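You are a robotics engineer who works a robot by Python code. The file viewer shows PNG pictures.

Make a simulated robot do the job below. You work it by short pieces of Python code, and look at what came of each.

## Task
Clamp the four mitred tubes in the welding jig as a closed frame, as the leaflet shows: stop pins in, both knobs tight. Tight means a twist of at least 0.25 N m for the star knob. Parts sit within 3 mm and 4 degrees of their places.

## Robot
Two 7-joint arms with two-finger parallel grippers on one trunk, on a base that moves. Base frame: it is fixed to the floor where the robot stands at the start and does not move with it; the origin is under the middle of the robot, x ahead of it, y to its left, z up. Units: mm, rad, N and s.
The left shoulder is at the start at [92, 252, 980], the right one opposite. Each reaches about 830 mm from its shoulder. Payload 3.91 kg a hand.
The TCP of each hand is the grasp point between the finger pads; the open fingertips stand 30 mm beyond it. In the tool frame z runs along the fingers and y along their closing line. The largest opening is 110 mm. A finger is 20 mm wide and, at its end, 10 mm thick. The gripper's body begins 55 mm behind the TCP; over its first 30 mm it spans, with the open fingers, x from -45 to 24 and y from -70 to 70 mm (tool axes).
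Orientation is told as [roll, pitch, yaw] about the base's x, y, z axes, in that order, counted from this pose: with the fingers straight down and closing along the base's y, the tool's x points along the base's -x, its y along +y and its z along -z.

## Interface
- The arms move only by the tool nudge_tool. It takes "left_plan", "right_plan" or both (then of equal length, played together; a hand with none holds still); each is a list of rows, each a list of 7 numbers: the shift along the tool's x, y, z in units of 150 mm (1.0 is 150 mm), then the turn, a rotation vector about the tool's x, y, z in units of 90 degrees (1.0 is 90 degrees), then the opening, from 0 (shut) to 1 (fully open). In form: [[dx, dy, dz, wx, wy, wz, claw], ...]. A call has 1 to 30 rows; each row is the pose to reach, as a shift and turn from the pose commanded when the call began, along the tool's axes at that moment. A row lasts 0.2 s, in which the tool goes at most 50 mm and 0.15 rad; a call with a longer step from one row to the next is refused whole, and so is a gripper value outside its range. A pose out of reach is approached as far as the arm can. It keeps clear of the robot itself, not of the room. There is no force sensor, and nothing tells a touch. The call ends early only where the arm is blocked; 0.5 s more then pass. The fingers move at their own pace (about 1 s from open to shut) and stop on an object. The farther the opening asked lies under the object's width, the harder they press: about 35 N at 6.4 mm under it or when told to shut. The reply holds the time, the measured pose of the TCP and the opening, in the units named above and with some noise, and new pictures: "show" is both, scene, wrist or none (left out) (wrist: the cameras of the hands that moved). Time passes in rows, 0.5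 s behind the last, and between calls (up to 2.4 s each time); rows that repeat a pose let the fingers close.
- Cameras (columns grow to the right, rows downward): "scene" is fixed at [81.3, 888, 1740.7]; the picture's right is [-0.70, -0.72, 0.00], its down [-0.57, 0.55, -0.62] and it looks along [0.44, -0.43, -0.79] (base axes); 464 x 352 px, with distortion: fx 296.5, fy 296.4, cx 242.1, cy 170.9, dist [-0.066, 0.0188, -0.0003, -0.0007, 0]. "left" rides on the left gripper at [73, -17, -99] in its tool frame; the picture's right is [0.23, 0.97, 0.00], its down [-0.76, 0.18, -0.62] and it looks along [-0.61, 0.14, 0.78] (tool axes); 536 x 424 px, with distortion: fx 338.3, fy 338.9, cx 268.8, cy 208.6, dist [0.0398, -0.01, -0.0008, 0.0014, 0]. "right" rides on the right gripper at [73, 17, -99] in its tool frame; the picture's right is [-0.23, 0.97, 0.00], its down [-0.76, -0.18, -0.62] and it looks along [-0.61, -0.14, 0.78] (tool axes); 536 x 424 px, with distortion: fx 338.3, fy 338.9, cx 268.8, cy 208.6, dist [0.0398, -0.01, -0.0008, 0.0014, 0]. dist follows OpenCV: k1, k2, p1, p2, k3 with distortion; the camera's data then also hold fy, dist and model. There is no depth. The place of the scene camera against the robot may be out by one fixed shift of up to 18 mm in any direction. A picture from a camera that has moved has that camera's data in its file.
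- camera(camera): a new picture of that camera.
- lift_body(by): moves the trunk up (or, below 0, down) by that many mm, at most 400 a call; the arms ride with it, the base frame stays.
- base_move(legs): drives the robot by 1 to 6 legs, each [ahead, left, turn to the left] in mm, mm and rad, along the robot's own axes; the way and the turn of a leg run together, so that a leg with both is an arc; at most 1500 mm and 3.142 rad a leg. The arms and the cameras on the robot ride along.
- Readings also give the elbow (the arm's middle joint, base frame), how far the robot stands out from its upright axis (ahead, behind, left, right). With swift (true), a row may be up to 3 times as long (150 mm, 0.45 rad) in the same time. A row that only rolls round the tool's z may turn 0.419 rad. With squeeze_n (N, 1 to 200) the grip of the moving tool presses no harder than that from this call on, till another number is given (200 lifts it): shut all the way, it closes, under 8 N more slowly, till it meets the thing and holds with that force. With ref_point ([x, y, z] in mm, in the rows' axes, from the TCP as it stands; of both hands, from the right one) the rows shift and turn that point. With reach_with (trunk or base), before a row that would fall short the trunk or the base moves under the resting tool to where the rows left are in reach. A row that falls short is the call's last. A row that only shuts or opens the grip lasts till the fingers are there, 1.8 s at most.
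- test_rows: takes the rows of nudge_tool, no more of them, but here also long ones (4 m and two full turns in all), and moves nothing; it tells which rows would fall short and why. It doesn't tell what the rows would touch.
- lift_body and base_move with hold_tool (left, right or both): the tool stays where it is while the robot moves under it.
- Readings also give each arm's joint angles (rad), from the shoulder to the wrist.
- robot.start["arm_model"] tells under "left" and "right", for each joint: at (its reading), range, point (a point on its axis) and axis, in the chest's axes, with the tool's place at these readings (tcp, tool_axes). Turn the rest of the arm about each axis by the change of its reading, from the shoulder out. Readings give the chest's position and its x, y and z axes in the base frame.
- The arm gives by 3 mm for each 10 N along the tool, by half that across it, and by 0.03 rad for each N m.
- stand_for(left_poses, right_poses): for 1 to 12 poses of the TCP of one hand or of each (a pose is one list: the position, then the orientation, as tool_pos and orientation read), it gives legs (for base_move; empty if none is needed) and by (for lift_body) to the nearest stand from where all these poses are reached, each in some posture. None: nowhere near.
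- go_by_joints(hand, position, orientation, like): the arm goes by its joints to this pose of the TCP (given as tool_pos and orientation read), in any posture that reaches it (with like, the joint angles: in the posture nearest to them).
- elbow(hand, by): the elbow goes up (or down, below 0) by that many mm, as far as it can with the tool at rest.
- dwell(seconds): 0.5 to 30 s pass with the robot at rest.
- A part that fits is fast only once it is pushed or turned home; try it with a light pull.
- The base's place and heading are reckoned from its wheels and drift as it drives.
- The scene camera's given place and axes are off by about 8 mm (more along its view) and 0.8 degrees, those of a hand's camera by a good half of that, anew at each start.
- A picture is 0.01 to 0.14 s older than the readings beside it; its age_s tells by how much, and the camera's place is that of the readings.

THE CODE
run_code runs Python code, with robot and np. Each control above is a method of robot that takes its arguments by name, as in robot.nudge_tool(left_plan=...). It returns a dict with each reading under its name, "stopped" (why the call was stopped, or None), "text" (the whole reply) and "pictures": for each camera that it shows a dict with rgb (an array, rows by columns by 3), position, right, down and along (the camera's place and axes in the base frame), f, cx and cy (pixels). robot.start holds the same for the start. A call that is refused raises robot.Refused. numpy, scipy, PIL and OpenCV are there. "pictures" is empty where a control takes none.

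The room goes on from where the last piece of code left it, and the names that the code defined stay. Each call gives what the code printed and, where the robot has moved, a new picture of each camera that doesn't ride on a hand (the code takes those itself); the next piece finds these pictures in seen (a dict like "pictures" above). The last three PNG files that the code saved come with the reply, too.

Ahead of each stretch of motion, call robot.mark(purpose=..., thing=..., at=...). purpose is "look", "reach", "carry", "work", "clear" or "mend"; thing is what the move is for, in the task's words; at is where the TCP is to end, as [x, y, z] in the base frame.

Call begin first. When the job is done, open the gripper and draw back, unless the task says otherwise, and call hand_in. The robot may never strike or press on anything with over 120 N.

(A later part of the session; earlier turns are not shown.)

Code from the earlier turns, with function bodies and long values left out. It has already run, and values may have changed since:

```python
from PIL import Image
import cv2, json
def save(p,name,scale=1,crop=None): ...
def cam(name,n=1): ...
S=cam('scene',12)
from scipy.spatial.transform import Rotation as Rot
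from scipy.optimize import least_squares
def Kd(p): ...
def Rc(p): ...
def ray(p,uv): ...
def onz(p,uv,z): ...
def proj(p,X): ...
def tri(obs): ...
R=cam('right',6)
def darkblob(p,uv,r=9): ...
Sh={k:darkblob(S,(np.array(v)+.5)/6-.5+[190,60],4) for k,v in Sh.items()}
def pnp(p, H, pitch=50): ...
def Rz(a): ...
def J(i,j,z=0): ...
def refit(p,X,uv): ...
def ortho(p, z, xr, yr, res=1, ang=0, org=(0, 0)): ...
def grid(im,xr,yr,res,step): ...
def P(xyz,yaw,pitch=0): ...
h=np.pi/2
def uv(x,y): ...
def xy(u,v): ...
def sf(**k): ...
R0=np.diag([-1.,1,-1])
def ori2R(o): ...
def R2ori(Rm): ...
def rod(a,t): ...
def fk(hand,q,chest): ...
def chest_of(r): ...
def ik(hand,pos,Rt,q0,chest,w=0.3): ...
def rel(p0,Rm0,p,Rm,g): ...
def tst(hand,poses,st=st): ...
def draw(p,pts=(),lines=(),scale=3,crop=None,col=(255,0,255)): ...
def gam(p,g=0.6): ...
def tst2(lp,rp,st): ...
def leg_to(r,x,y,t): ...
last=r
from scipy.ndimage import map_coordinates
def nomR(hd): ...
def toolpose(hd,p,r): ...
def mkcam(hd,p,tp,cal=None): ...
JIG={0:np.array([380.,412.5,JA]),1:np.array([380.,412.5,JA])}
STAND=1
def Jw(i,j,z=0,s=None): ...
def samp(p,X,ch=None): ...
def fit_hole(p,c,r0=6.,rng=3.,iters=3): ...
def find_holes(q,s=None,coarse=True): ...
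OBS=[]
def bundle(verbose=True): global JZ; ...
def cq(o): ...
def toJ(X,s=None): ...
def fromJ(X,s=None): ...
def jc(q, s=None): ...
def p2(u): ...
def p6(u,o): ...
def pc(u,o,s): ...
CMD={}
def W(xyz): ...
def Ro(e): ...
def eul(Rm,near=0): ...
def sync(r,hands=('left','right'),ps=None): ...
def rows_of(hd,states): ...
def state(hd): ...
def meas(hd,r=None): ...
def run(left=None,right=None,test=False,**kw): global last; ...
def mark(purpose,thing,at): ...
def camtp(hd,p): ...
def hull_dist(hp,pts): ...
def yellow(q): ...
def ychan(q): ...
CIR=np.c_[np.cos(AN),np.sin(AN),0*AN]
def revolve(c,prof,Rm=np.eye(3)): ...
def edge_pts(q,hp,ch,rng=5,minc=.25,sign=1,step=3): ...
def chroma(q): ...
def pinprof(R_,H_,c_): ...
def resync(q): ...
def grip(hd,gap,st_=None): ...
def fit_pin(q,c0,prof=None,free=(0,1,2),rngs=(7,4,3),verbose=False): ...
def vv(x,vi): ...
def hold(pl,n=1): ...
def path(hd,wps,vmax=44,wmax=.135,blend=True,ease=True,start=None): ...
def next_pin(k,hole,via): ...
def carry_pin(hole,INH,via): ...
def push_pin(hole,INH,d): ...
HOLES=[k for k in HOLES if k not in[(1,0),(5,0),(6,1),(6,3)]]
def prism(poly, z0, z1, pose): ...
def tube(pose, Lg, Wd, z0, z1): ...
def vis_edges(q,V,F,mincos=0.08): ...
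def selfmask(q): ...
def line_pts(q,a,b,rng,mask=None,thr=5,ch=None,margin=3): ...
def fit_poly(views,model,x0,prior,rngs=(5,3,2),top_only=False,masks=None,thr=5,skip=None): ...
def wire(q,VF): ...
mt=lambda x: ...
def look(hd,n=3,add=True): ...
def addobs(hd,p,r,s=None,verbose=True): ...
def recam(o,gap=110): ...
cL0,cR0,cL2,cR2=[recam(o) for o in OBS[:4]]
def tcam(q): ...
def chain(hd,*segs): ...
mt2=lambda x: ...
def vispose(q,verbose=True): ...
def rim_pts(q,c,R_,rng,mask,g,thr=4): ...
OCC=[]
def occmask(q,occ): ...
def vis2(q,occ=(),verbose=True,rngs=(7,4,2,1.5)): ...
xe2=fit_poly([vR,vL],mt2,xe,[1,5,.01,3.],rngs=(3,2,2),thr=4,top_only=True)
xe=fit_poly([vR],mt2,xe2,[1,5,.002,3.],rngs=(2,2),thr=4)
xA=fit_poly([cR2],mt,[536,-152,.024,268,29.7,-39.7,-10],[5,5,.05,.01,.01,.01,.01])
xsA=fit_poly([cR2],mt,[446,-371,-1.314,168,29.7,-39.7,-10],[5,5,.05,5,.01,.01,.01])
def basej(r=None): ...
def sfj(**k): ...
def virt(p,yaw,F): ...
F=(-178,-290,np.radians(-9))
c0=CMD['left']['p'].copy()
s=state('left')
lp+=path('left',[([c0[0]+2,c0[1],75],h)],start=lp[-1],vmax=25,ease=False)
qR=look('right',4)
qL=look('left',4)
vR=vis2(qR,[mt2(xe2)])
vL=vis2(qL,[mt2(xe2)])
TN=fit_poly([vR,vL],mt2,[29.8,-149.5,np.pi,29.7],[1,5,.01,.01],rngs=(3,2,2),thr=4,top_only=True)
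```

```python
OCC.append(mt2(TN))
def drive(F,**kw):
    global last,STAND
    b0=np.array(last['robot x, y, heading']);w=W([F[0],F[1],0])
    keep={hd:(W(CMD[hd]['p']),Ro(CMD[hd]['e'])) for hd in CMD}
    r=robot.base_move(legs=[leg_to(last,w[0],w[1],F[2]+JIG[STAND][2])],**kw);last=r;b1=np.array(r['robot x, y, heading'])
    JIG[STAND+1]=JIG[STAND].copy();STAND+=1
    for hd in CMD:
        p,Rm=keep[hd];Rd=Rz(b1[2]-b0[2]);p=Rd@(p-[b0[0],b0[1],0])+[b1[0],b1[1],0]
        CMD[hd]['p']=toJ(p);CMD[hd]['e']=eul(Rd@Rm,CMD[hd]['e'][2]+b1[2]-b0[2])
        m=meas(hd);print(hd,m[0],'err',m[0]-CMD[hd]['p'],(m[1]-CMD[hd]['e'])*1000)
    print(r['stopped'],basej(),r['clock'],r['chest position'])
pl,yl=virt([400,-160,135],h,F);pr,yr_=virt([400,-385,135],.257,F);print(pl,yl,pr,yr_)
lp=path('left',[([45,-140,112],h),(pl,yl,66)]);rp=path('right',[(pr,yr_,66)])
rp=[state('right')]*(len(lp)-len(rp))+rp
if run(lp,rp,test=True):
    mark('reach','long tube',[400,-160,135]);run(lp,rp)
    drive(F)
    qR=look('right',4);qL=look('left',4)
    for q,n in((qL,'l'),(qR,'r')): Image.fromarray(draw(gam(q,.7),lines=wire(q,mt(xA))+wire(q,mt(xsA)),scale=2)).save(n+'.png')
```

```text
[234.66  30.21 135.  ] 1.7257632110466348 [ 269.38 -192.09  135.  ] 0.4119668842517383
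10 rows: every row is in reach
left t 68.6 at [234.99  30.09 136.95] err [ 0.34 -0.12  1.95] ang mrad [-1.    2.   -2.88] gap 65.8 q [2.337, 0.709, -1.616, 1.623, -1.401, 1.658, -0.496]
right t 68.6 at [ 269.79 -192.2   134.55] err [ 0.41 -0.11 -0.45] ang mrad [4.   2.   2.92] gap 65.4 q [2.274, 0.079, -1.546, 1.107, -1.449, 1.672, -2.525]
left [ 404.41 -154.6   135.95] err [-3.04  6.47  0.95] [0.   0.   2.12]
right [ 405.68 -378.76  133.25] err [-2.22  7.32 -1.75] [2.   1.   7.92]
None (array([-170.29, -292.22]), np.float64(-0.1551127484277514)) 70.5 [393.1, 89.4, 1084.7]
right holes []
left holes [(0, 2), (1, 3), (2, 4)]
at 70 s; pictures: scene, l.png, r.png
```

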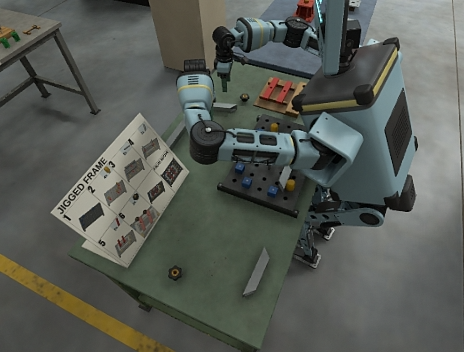

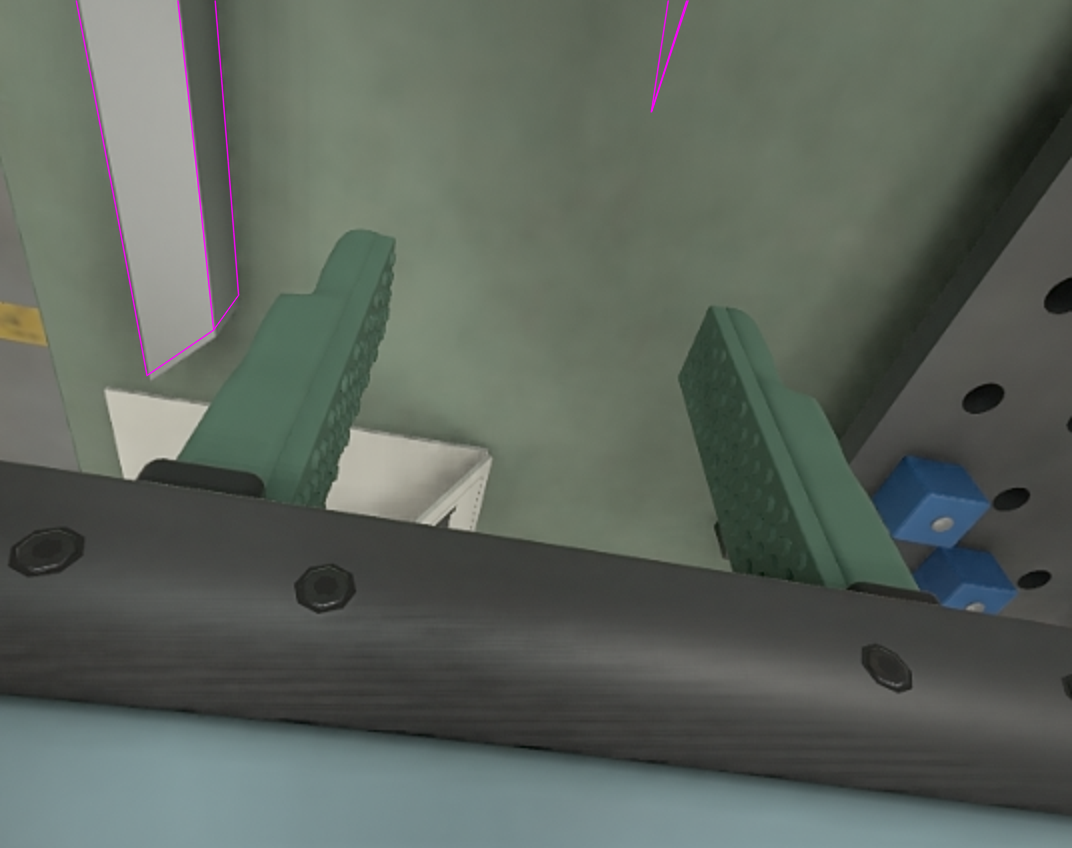

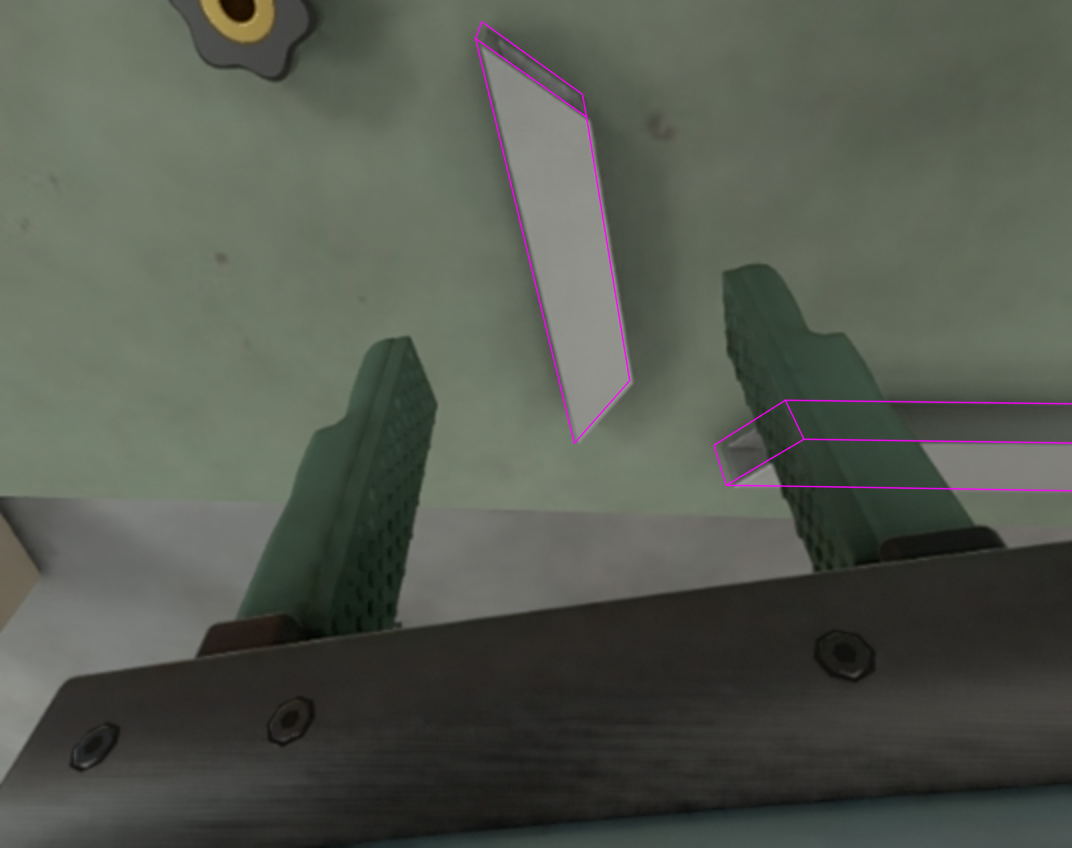

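```python
resync(qL);resync(qR)
PR=[5,5,.05,.01,.01,.01,.01]
xA2=fit_poly([qL],mt,xA,PR);fit_poly([qR],mt,xA,PR);fit_poly([qL,qR],mt,xA,[5,5,.05,5,.01,.01,.01])
xs2=fit_poly([qR],mt,xsA,[5,5,.05,5,.01,.01,.01])
fit_poly([qR],mt,xs2,[5,5,.05,.01,1,.01,5],top_only=True)
vis2(qL)
lp=path('left',[([xA2[0]-8,xA2[1],75],h+xA2[2]),([xA2[0],xA2[1],36],h+xA2[2])],vmax=36)
rp=path('right',[([xs2[0]-3,xs2[1],75],h+xs2[2]),([xs2[0],xs2[1],36],h+xs2[2])],vmax=26)
if run(lp,rp,test=True):
    mark('reach','long tube',[xA2[0],xA2[1],36]);run(lp,rp)
    qR=look('right',4,False);qL=look('left',4,False);print(qL['tj'][0],qR['tj'][0])
    xA3=fit_poly([qL],mt,xA2,[5,.01,.05,.01,.01,.01,.01],top_only=True);xs3=fit_poly([qR],mt,xs2,PR,top_only=True)
    for q,n in((qL,'l'),(qR,'r')): Image.fromarray(draw(gam(q,.7),lines=wire(q,mt(xA3 if n=='l' else xs3)),scale=2)).save(n+'.png')
```

```text
fit [536.097, -155.541, 0.025, 268.0, 29.175, -39.7, -10.0] med|r| 0.12 n 86 edges [((0, 1), 31), ((2, 3), 30), ((6, 7), 25)]
fit [537.624, -152.041, 0.02, 268.0, 29.701, -39.699, -10.001] med|r| 0.09 n 45 edges [((0, 1), 7), ((0, 3), 6), ((0, 4), 8), ((2, 3), 9), ((4, 7), 6), ((6, 7), 9)]
fit [536.364, -152.533, 0.029, 267.314, 29.695, -39.699, -10.001] med|r| 0.26 n 139 edges [((0, 1), 32), ((1, 2), 2), ((2, 3), 30), ((6, 7), 27), ((0, 1), 7), ((0, 3), 6), ((0, 4), 8), ((2, 3), 10), ((4, 7), 6), ((6, 7), 11)]
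fit [447.586, -369.993, -1.312, 167.195, 29.468, -39.699, -10.001] med|r| 0.08 n 180 edges [((0, 1), 60), ((0, 3), 26), ((0, 4), 3), ((1, 2), 16), ((2, 3), 52), ((4, 7), 23)]
fit [447.421, -370.03, -1.311, 167.195, 29.445, -39.699, -9.828] med|r| 0.06 n 154 edges [((0, 1), 60), ((0, 3), 26), ((1, 2), 16), ((2, 3), 52)]
left vis [ 405.02 -157.06  134.83] minus cmd [ 0.53 -2.42  0.62] [ 0.   -0.45 -2.91] minus read [ 0.53 -2.42  0.62  0.45  0.   -2.91] [((0, 2), 40), ((1, 3), 40), ((2, 4), 40), ((3, 4), 20)] med px 0.07
8 rows: every row is in reach
left t 73.0 at [ 535.87 -154.7    38.65] err [-0.23  0.84  2.65] ang mrad [-2.  -1.  -2.2] gap 65.8 q [2.135, 0.4, -1.649, 0.878, -1.517, 1.524, -0.92]
right t 73.0 at [ 449.16 -368.64   35.35] err [ 1.57  1.35 -0.65] ang mrad [2.   4.   0.86] gap 65.4 q [2.117, -0.073, -1.618, 0.791, -1.538, 1.538, -2.688]
[ 535.84 -154.85   37.05] [ 449.07 -368.49   34.97]
fit [536.332, -155.541, 0.024, 268.0, 29.438, -39.7, -10.0] med|r| 0.1 n 70 edges [((0, 1), 30), ((2, 3), 40)]
fit [447.087, -369.866, -1.311, 167.194, 29.338, -39.699, -10.002] med|r| 0.1 n 139 edges [((0, 1), 53), ((0, 3), 3), ((1, 2), 23), ((2, 3), 60)]
at 73 s; pictures: scene, l.png, r.png
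```

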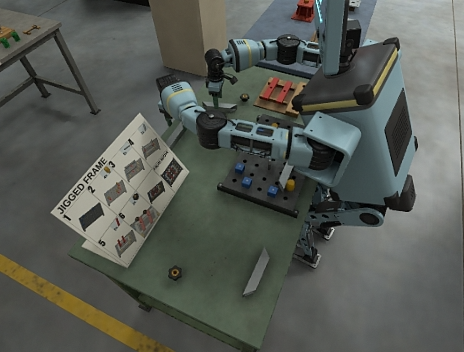

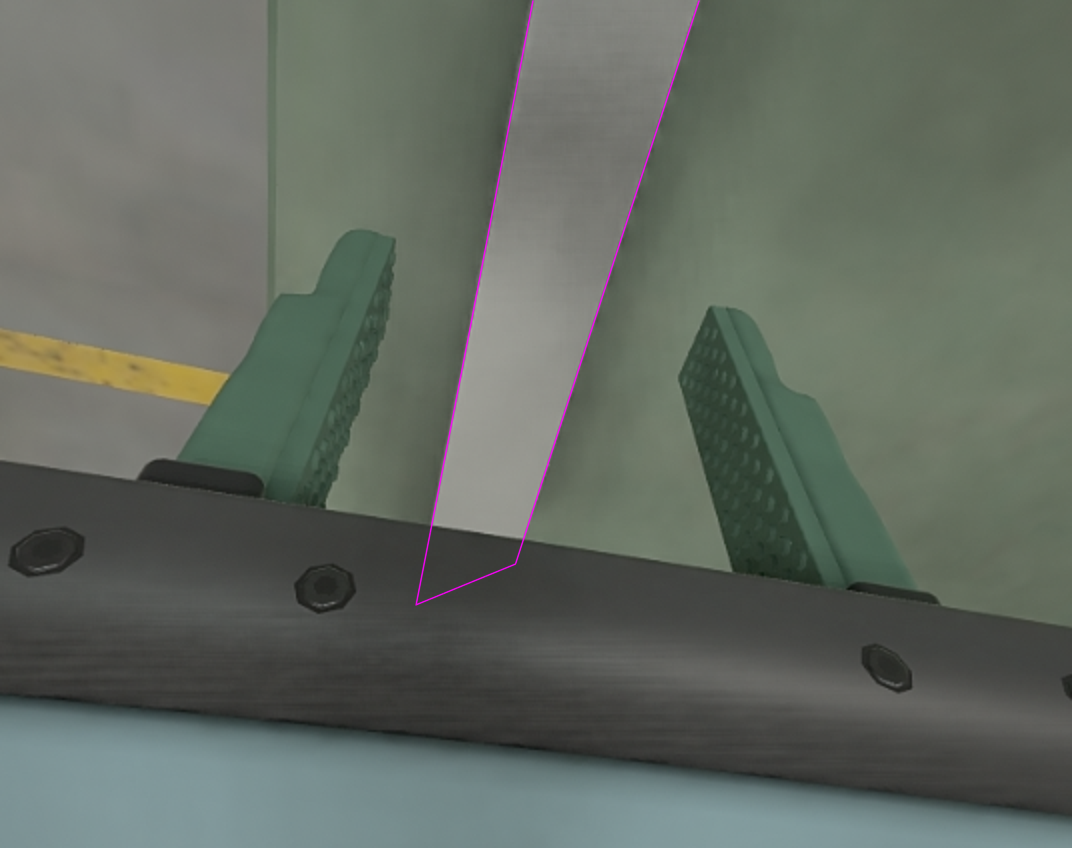

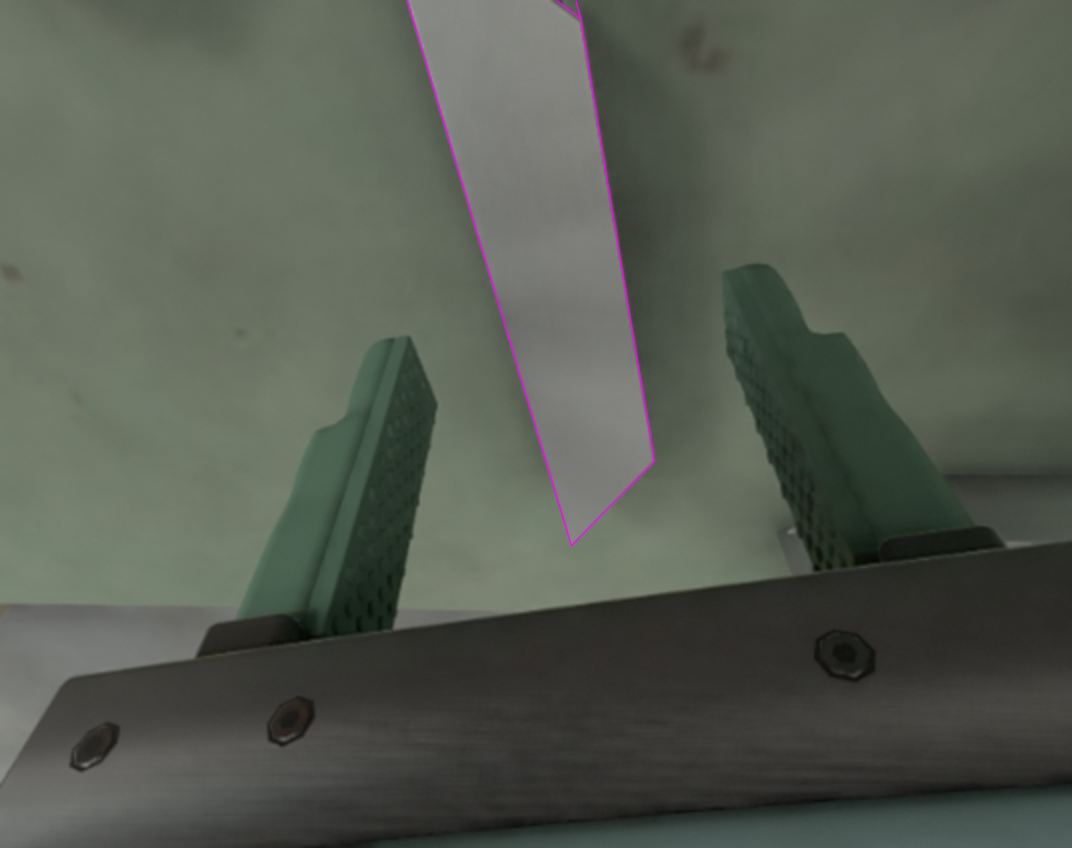

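```python
qRh=qR
mark('reach','long tube',[536.4,-152.6,-5])
lp=path('left',[([536.5,-153.3,-6],h+.026)],vmax=16);rp=path('right',[([445.8,-371.2,-4.5],h+xs3[2])],vmax=16)
run(lp,rp)
if abs(meas('left')[0][2]+5)<3 and abs(meas('right')[0][2]+5)<3:
    run(grip('left',20),grip('right',20))
    qR=look('right',4,False);qL=look('left',4,False);print(qL['tj'][0],qR['tj'][0],eul(qL['tp'][1]),eul(qR['tp'][1]))
    tL=tcam(qL);tR=tcam(qR)
    mts=lambda x:tube(x[:3],167.3,29.5,x[3]-29.7,x[3])
    hA=fit_poly([tL],mt2,[0,0,-h,-5],[.01,2,.02,3],top_only=True)
    hs=fit_poly([tR],mts,[0,0,-h,-5],[3,2,.02,3],top_only=True)
    Image.fromarray(draw(gam(tL,.7),lines=wire(tL,mt2(hA)),scale=2)).save('l.png');Image.fromarray(draw(gam(tR,.7),lines=wire(tR,mts(hs)),scale=2)).save('r.png')
```

```text
left t 74.5 at [ 536.65 -153.62   -3.35] err [ 0.15 -0.32  2.65] ang mrad [-2.   -1.   -2.91] gap 65.8 q [2.072, 0.389, -1.658, 0.848, -1.538, 1.461, -0.935]
right t 74.5 at [ 444.74 -371.86   -3.05] err [-1.06 -0.66  1.45] ang mrad [ 2.    4.   -0.22] gap 65.4 q [2.056, -0.063, -1.644, 0.805, -1.566, 1.48, -2.683]
left t 75.3 at [ 536.52 -153.67   -3.75] err [ 0.02 -0.37  2.25] ang mrad [-1.   -1.   -0.91] gap 29.8 q [2.07, 0.387, -1.658, 0.846, -1.538, 1.461, -0.935]
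right t 75.3 at [ 444.61 -371.91   -2.95] err [-1.19 -0.71  1.55] ang mrad [ 2.    4.   -0.22] gap 29.7 q [2.056, -0.061, -1.642, 0.805, -1.566, 1.48, -2.683]
[ 536.89 -153.12   -4.92] [ 445.38 -371.77   -3.97] [-0.  -0.   1.6] [0.   0.   0.26]
fit [-0.0, 0.61, -1.567, -7.674] med|r| 0.11 n 26 edges [((0, 1), 8), ((2, 3), 18)]
fit [-0.205, -0.578, -1.573, -6.905] med|r| 0.1 n 55 edges [((0, 1), 26), ((0, 3), 15), ((2, 3), 14)]
at 75 s; pictures: scene, l.png, r.png
```

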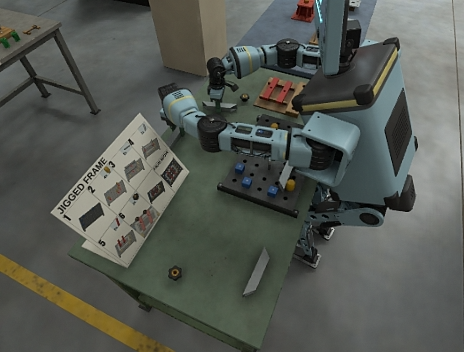

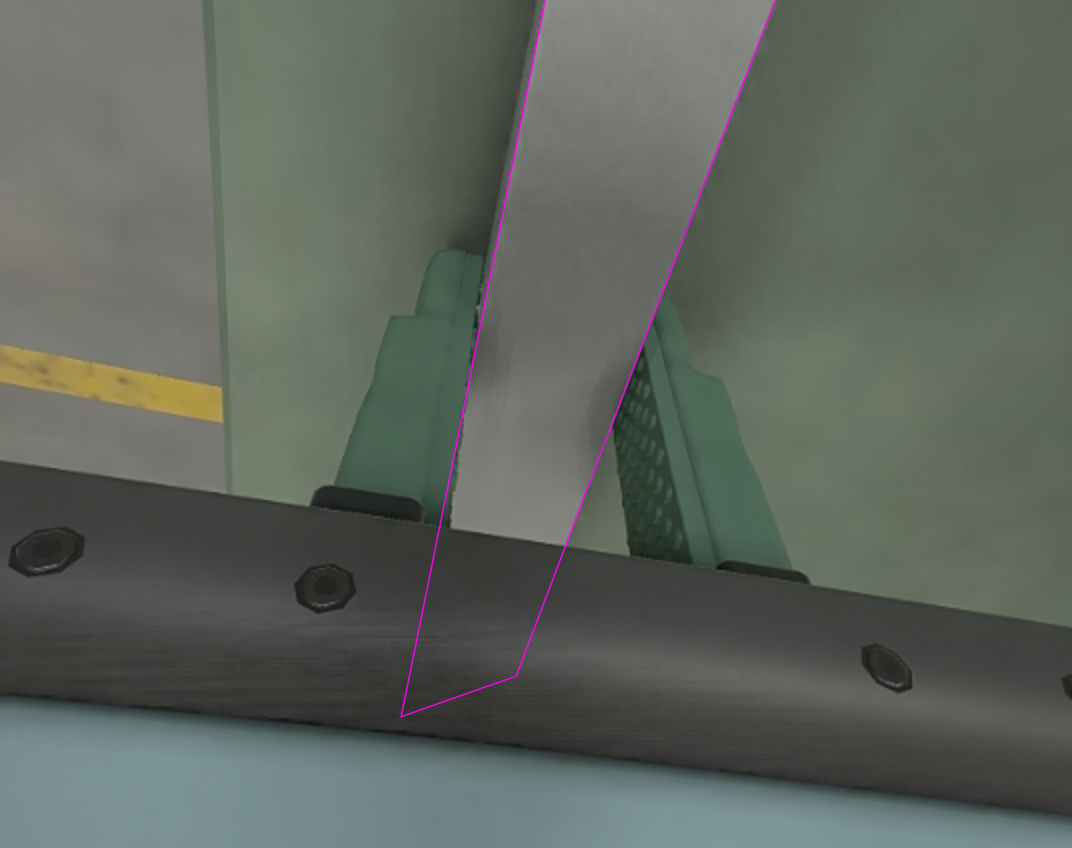

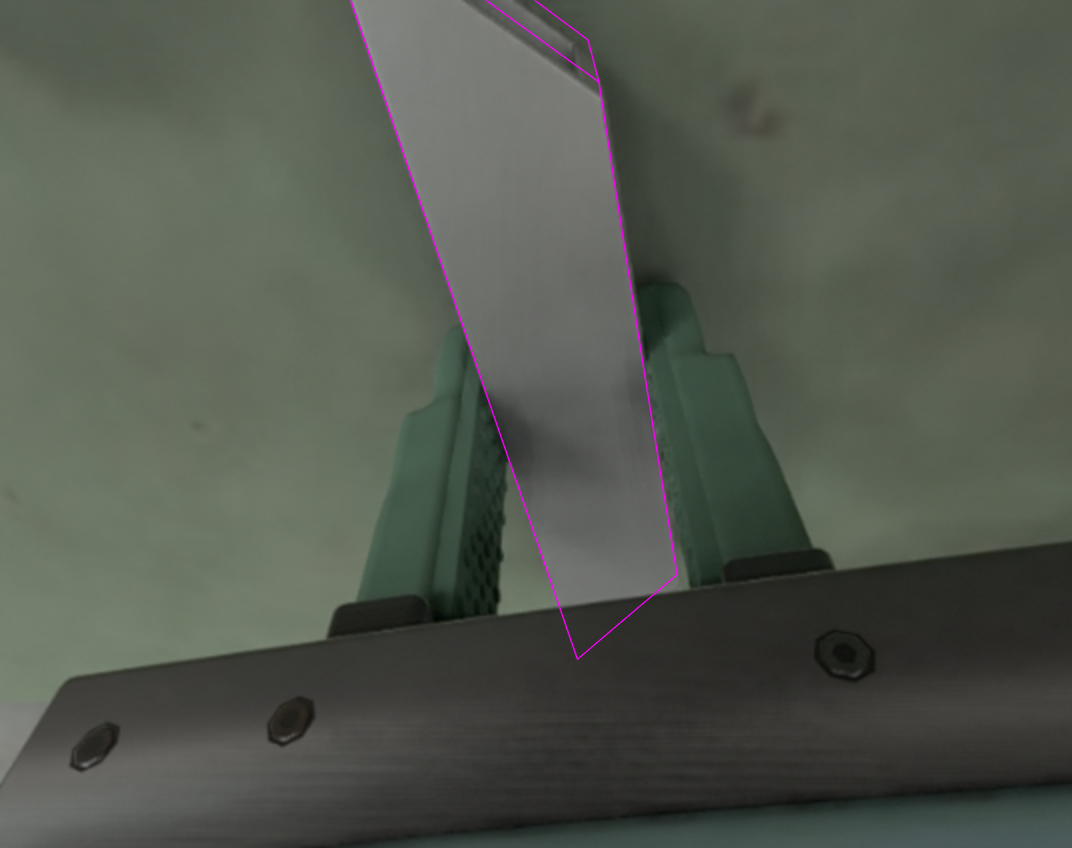

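```python
hs=fit_poly([tR],mts,[2.5,-.5,-h,-6.5],[3,2,.02,3],top_only=True,rngs=(3,2,2))
def simcam(hd,p,yaw,gap=30):
    c=mkcam(hd,R,(np.array(p,float),ori2R([0,0,yaw])));c['gap']=gap;return c
for p,y in(([170,-405,135],.5),([150,-405,135],.5),([130,-400,135],.4)):
    c=simcam('right',p,y);print(p,y,proj(c,[[185,-284,30],[155,-254,30],[170,-220,30]]).round(),proj(c,[[x,-350,0] for x in(100,150,200)]).round())
M_=(-316,-187.5,0.)
pl,yl=virt([165,-150,112],h,M_);pr,yr_=virt([140,-403,135],.45,M_);print(pl,yl,pr,yr_)
cl=CMD['left']['p'];cr=CMD['right']['p']
lp=path('left',[(cl+[0,0,30],None),([480,-190,95],None),(pl,yl)]);rp=path('right',[(cr+[0,0,30],None),([400,-420,100],None),(pr,yr_)])
if run(lp,rp,test=True):
    mark('carry','long tube',[170,-150,35]);run(lp,rp)
    drive(M_)
    qR=look('right',4);qL=look('left',4)
    for q,n in((qL,'l'),(qR,'r')): save(gam(q,.7),n+'.png',2)
```

```text
fit [1.87, -0.55, -1.572, -6.908] med|r| 0.15 n 70 edges [((0, 1), 26), ((0, 3), 29), ((2, 3), 15)]
[170, -405, 135] 0.5 [[444. 171.]
 [513. 143.]
 [541. 174.]] [[408.  -8.]
 [368.  80.]
 [338. 146.]]
[150, -405, 135] 0.5 [[427. 193.]
 [492. 168.]
 [520. 197.]] [[391.  30.]
 [355. 108.]
 [328. 168.]]
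[130, -400, 135] 0.4 [[421. 202.]
 [483. 174.]
 [516. 198.]] [[367.  53.]
 [342. 126.]
 [323. 183.]]
[ 311.06 -329.72  112.  ] 1.415683578367145 [ 247.28 -575.83  135.  ] 0.2948872515722486
11 rows: every row is in reach
left t 78.4 at [ 311.43 -329.31  117.45] err [0.37 0.41 5.45] ang mrad [ 6.  -2.   3.2] gap 29.8 q [2.295, 0.319, -1.585, 1.689, -1.395, 1.593, -0.202]
right t 78.4 at [ 248.7  -574.93  137.65] err [1.42 0.89 2.65] ang mrad [ 3. -3. -1.] gap 29.7 q [2.285, 0.864, -1.497, 2.009, -1.388, 1.702, -2.426]
left [ 166.71 -150.94  116.75] err [ 5.27 -5.38  4.75] [-2.   0.  -3.8]
right [ 141.38 -402.44  138.75] err [ 2.95 -3.69  3.75] [-3. -2. -4.]
None (array([-319.26, -186.85]), np.float64(0.007887251572248566)) 80.3 [216.0, 135.4, 1087.7]
right holes [(4, 4), (5, 3), (6, 2), (6, 4), (7, 2), (7, 3)]
left holes [(0, 2), (3, 2), (3, 4)]
at 80 s; pictures: scene, l.png, r.png
```

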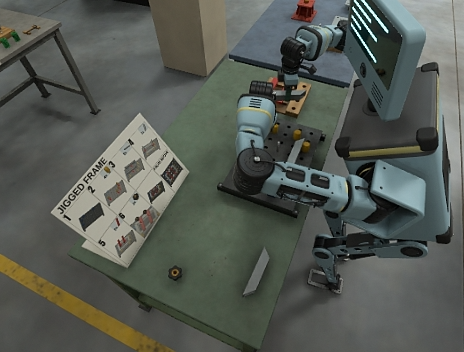

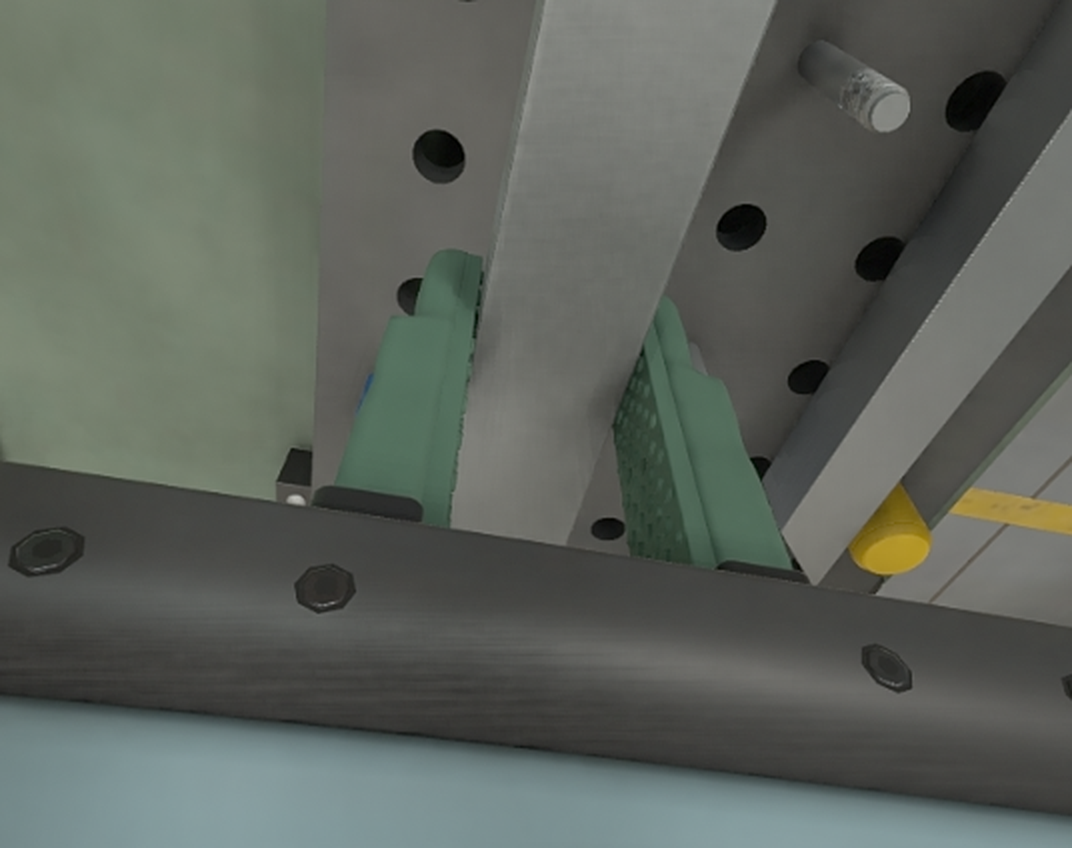

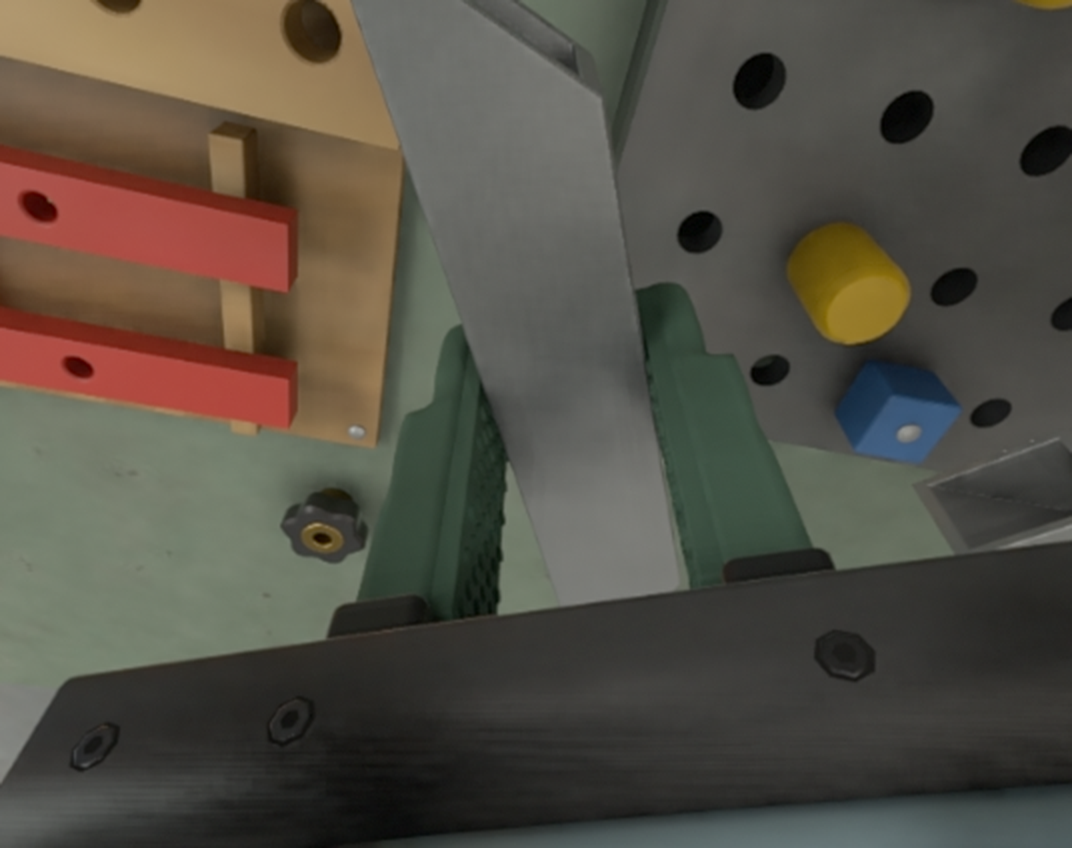

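```python
keep={hd:(W(CMD[hd]['p']),Ro(CMD[hd]['e'])) for hd in CMD}
import time;t0=time.time();bundle(3);print(time.time()-t0)
for hd,o in(('right',OBS[-2]),('left',OBS[-1])):
    assert o['hand']==hd; sync(last,(hd,),{hd:cq(o)['tp']})
print(CMD)
mark('carry','long tube',[170,-150,35])
lp=chain('left',([([163,-150.5,84],h),([164,-150.5,43],h)],dict(vmax=18)))
run(lp)
qL=look('left',4);qR=look('right',4)
def held(hd,q,VFlocal):
    V,F=VFlocal;p,Rm=q['tj'];return V@(Rm@R0).T+p,F
vL=vis2(qL,[held('left',qL,mt2(hA))]);vR=vis2(qR,[held('left',qL,mt2(hA)),held('right',qR,mts(hs))])
p=vL['tj'][0]
xe=fit_poly([vR,vL],mt2,[p[0],p[1]+.5,0,p[2]-6],[1,5,.01,2.],rngs=(5,3,2),thr=4,top_only=True)
fit_poly([vR],mt2,xe,[1,5,.002,2.],rngs=(2,2),thr=4)
Image.fromarray(draw(gam(vR,.6),lines=wire(vR,mt2(xe)),scale=7,crop=(390,110,536,260))).save('r.png')
Image.fromarray(draw(gam(vL,.6),lines=wire(vL,mt2(xe)),scale=2)).save('l.png')
```

```text
left 2 3 0.07 0.12 [ 0.   -0.    0.06  0.04  0.2   0.  ]
right 3 6 0.04 0.08 [-0.13  0.07 -0.08 -0.09  0.13 -0.27]
left 3 3 0.07 0.13 [ 0.13 -0.07  0.1   0.18  0.09  0.43]
cal [-1.82 -1.61  0.57 -1.21 -0.61  0.52] [ 5.23 -5.1   3.3   4.74  3.29 -0.65] 
sd [0.29 0.3  0.79 1.05 1.22 1.07 0.25 0.24 0.78 0.56 0.68 0.9  0.78] 
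JZ 837.9722401655173 [29.43  9.27] {0: (array([381.2, 409.9]), np.float64(23.18)), 1: (array([381.92, 409.63]), np.float64(23.13)), 2: (array([381.62, 410.21]), np.float64(23.31)), 3: (array([381.23, 410.39]), np.float64(23.34))}
32.01304626464844
{'left': {'p': array([ 166.93, -152.4 ,  115.8 ]), 'e': array([-0.  ,  0.  ,  1.57]), 'g': np.float64(0.18181818181818182)}, 'right': {'p': array([ 140.23, -403.55,  137.44]), 'e': array([-0.  , -0.  ,  0.45]), 'g': np.float64(0.18181818181818182)}}
left t 82.0 at [ 163.47 -149.14   42.53] err [-0.53  1.36 -0.47] ang mrad [-2.   -1.    2.93] gap 29.8 q [2.178, 0.332, -1.662, 1.731, -1.527, 1.492, -0.176]
left holes [(3, 2), (3, 4)]
right holes [(6, 2), (6, 4), (7, 2), (7, 3)]
left vis [ 164.15 -149.83   41.83] minus cmd [ 0.15  0.67 -1.17] [-1.94 -0.98  2.03] minus read [ 0.43 -0.75  0.18  0.01 -0.11 -0.84] [((2, 1), 26), ((3, 1), 26), ((3, 2), 40), ((3, 4), 25), ((4, 4), 16)] med px 0.19
right vis [ 140.22 -403.29  137.09] minus cmd [-0.01  0.26 -0.36] [ 0.69  0.26 -0.07] minus read [-0.3   0.25 -0.18  0.9  -0.42 -0.46] [((4, 4), 17), ((5, 2), 29), ((5, 3), 23), ((6, 2), 40), ((7, 2), 40), ((7, 3), 40)] med px 0.07
fit [164.426, -149.344, 0.004, 37.107] med|r| 0.11 n 76 edges [((0, 1), 18), ((0, 3), 28), ((2, 3), 7), ((0, 1), 5), ((2, 3), 18)]
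fit [164.85, -148.424, 0.002, 36.421] med|r| 0.18 n 101 edges [((0, 1), 18), ((0, 3), 28), ((0, 4), 8), ((2, 3), 7), ((3, 7), 11), ((4, 7), 16), ((6, 7), 13)]
at 82 s; pictures: scene, r.png, l.png
```

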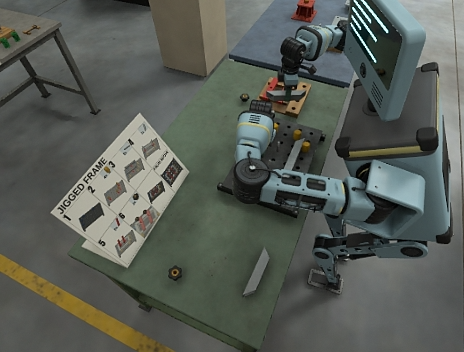

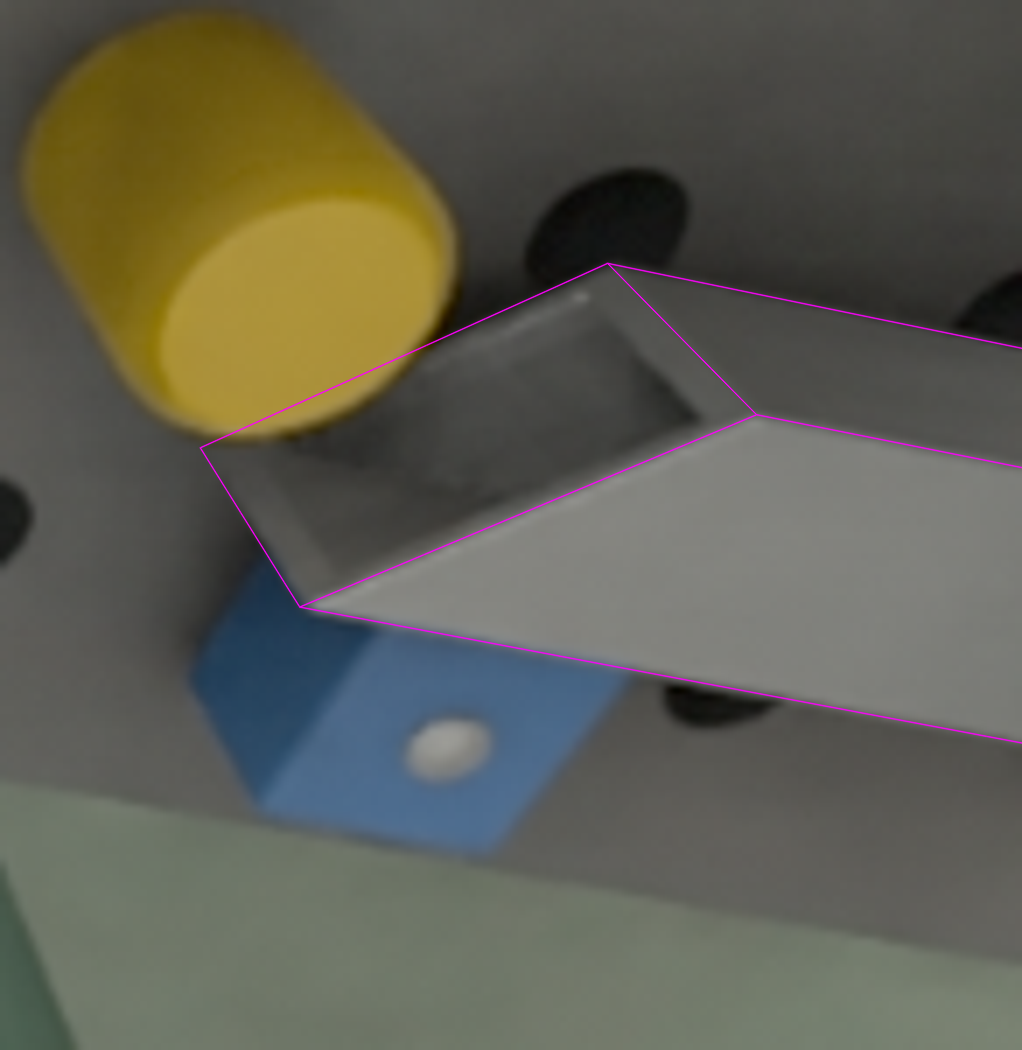

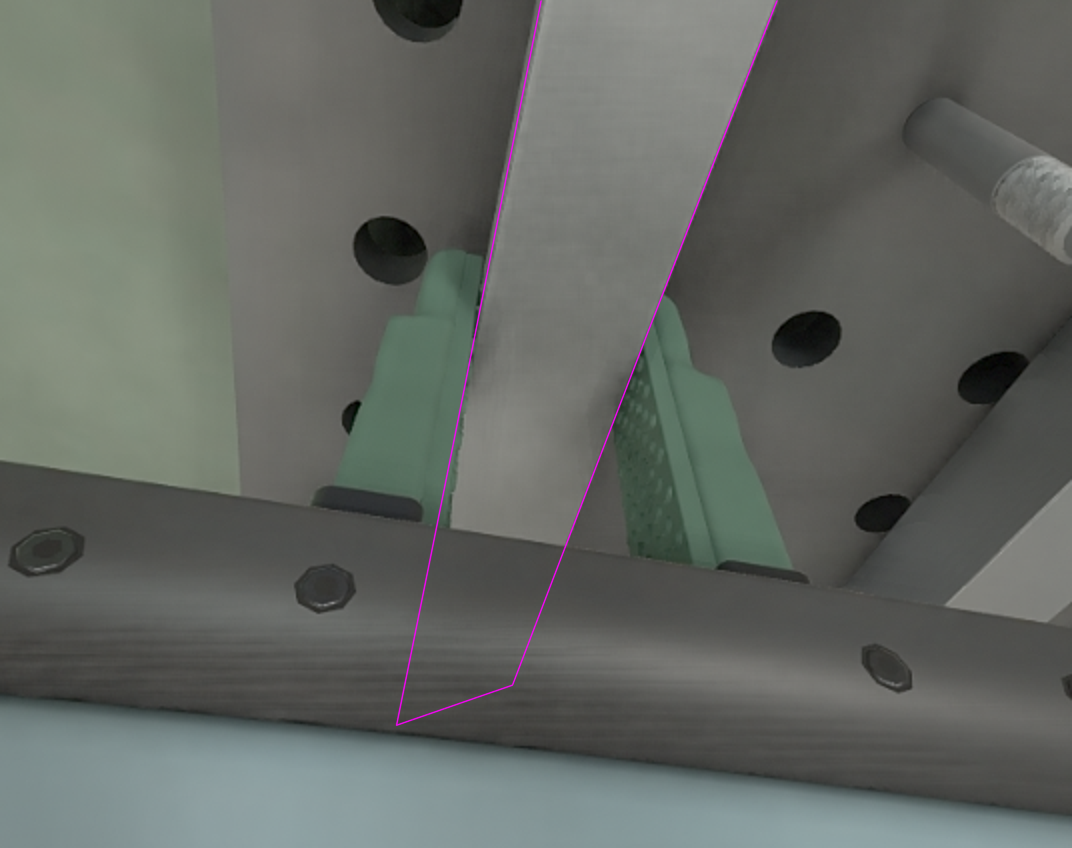

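```python
c0=CMD['left']['p'].copy()
lp=path('left',[(c0+[4.5,-1.0,-4.5],h-.002),(c0+[7.3,-1.0,-6.5],h-.002),(c0+[7.3,-1.0,-9],h-.002)],vmax=6)
run(lp)
qL=look('left',4);qR=look('right',4)
vL=vis2(qL,[held('left',qL,mt2(hA))]);vR=vis2(qR,[held('left',qL,mt2(hA)),held('right',qR,mts(hs))])
xe=fit_poly([vR,vL],mt2,[170,-150,0,29.7],[1,5,.01,.3],rngs=(4,3,2),thr=4,top_only=True)
fit_poly([vR],mt2,xe,[1,5,.002,2.],rngs=(2,2),thr=4)
Image.fromarray(draw(gam(vR,.6),lines=wire(vR,mt2(xe)),scale=7,crop=(390,110,536,260))).save('r.png')
```

```text
left t 83.2 at [ 169.37 -149.84   35.73] err [-1.93  1.66  1.73] ang mrad [-0.   -2.    2.93] gap 29.8 q [2.166, 0.325, -1.669, 1.705, -1.538, 1.485, -0.197]
left holes [(3, 2)]
right holes [(6, 2), (6, 4), (7, 2), (7, 3)]
left vis [ 169.98 -150.24   34.7 ] minus cmd [-1.32  1.26  0.7 ] [ 1.48 -2.03  2.01] minus read [ 0.37  0.26 -0.33  0.28  1.44 -0.07] [((2, 1), 26), ((3, 1), 27), ((3, 2), 40), ((3, 4), 13), ((4, 3), 9), ((4, 4), 21)] med px 0.24
right vis [ 139.94 -403.2   137.3 ] minus cmd [-0.29  0.35 -0.14] [ 0.14  0.42 -0.35] minus read [-0.23  0.29 -0.07  0.35 -0.36 -0.78] [((4, 4), 15), ((5, 2), 31), ((5, 3), 24), ((6, 2), 40), ((7, 2), 40), ((7, 3), 40)] med px 0.08
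fit [170.113, -149.645, 0.001, 29.61] med|r| 0.11 n 80 edges [((0, 1), 20), ((0, 3), 26), ((2, 3), 10), ((0, 1), 6), ((2, 3), 18)]
fit [170.469, -149.204, -0.004, 29.611] med|r| 0.17 n 100 edges [((0, 1), 20), ((0, 3), 25), ((0, 4), 8), ((2, 3), 10), ((3, 7), 10), ((4, 7), 11), ((6, 7), 16)]
at 83 s; pictures: scene, r.png
```

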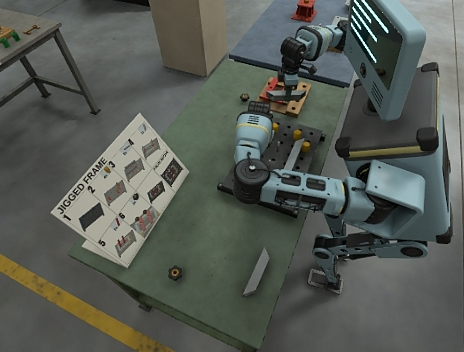

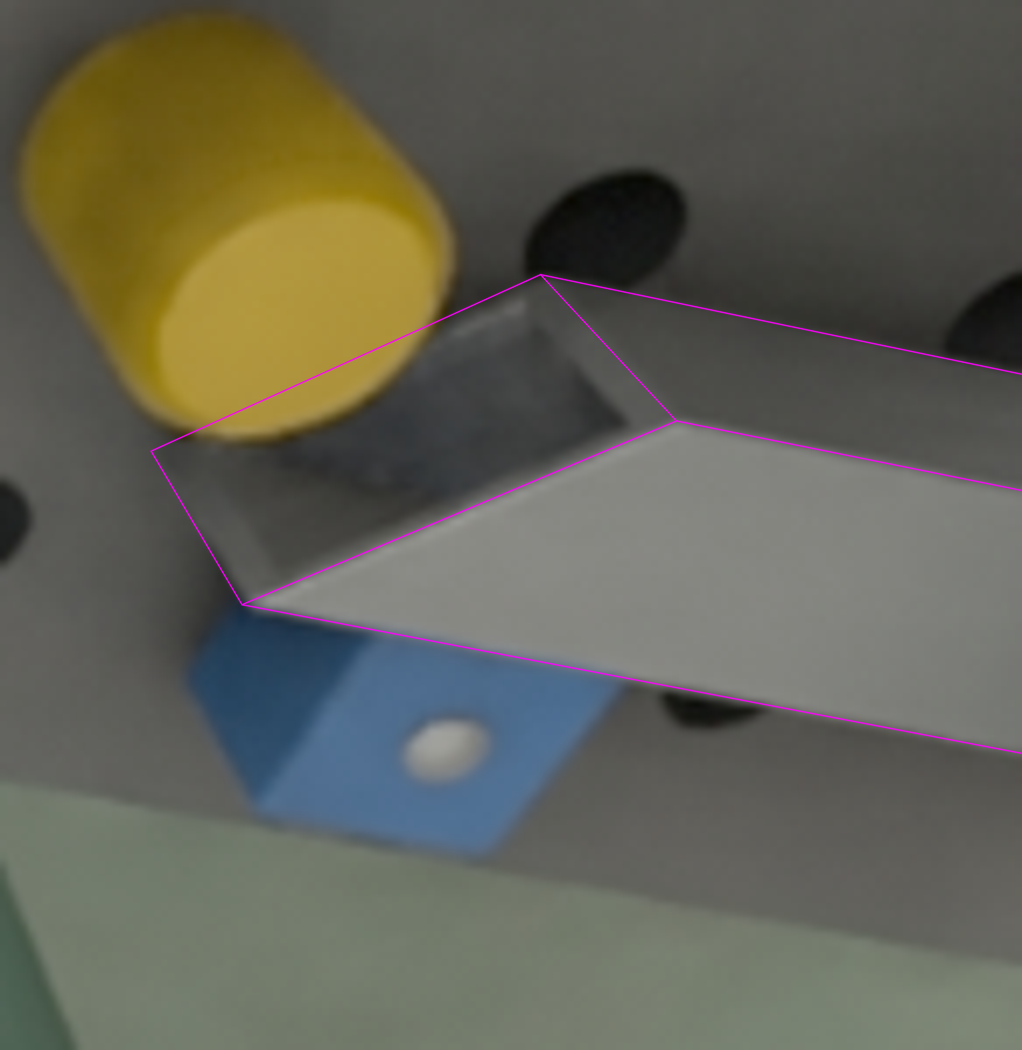

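```python
TF=xe.copy();OCC.append(mt2(TF))
tR=tcam(qR);hs=fit_poly([tR],mts,hs,[3,2,.02,3],top_only=True,rngs=(3,2,2))
cL2=recam(OBS[2]);cS=refit(S,[[k[1]*50,-k[0]*50,0] for k in Sh],list(Sh.values()))
print(onz(cL2,[pc(u,(200,0),4) for u in[(1035,50),(1340,146)]],-10))
xsB=fit_poly([cS],mts,[-7,280,0,-10],[5,5,.05,.01],top_only=True,rngs=(3,2))
xsB=fit_poly([cL2],mts,xsB,[5,5,.05,.01],top_only=True,rngs=(10,4,2))
c0=CMD['left']['p'].copy()
s=state('left');s[0]-=.7
lp=[s]+grip('left',54,s)
lp+=path('left',[([c0[0]-1.5,c0[1],72],h)],start=lp[-1],vmax=25,ease=False)
lp+=path('left',[([140,-60,112],h),([30,200,105],h+xsB[2],66),([xsB[0],xsB[1],60],h+xsB[2]),([xsB[0],xsB[1],38],h+xsB[2])],start=lp[-1])
tg=np.array([100.2-hs[0],-269.4+.3,0])
rp=[state('right')]*8+path('right',[(tg+[2,-8,105],0.03),(tg+[0,0,77],0)],vmax=28)
if run(lp,rp,test=True):
    mark('carry','short tube',tg+[0,0,37]);run(lp,rp)
    qL=look('left',4,False);qR=look('right',4)
    vR=vis2(qR,[held('right',qR,mts(hs))])
    Image.fromarray(draw(gam(vR,.6),lines=wire(vR,mt2(TN))+wire(vR,mt2(TF)),scale=2)).save('r.png')
    Image.fromarray(draw(gam(qL,.6),lines=wire(qL,mts(xsB)),scale=2)).save('l.png')
```

```text
fit [1.429, -0.343, -1.568, -6.446] med|r| 0.15 n 73 edges [((0, 1), 29), ((0, 3), 29), ((2, 3), 15)]
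[[  5.52 195.82 -10.  ]
 [  8.6  278.6  -10.  ]]
fit [-6.848, 280.251, -0.036, -10.0] med|r| 0.09 n 42 edges [((0, 1), 20), ((0, 3), 5), ((1, 2), 4), ((2, 3), 13)]
fit [-6.512, 279.559, -0.033, -10.0] med|r| 0.06 n 35 edges [((0, 1), 29), ((0, 3), 6)]
19 rows: every row is in reach
left t 88.4 at [ -7.17 279.84  40.63] err [-0.66  0.28  2.63] ang mrad [-3.   -2.   -0.71] gap 66.2 q [2.166, 1.806, -1.63, 2.292, -1.592, 1.566, -1.122]
right t 88.4 at [ 100.78 -272.5    76.03] err [ 2.   -3.4  -0.97] ang mrad [-2.    4.    2.73] gap 29.7 q [2.232, 0.515, -1.595, 2.049, -1.468, 1.557, -1.609]
right holes [(7, 1), (7, 2), (7, 3)]
right vis [ 100.49 -270.06   76.99] minus cmd [ 1.72 -0.96 -0.01] [-2.7   1.92  3.26] minus read [-0.31  1.51  0.54  0.07 -1.51  0.15] [((3, 2), 24), ((3, 3), 26), ((4, 3), 26), ((5, 1), 23), ((5, 2), 27), ((7, 1), 40), ((7, 2), 40), ((7, 3), 21)] med px 0.09
at 88 s; pictures: scene, r.png, l.png
```

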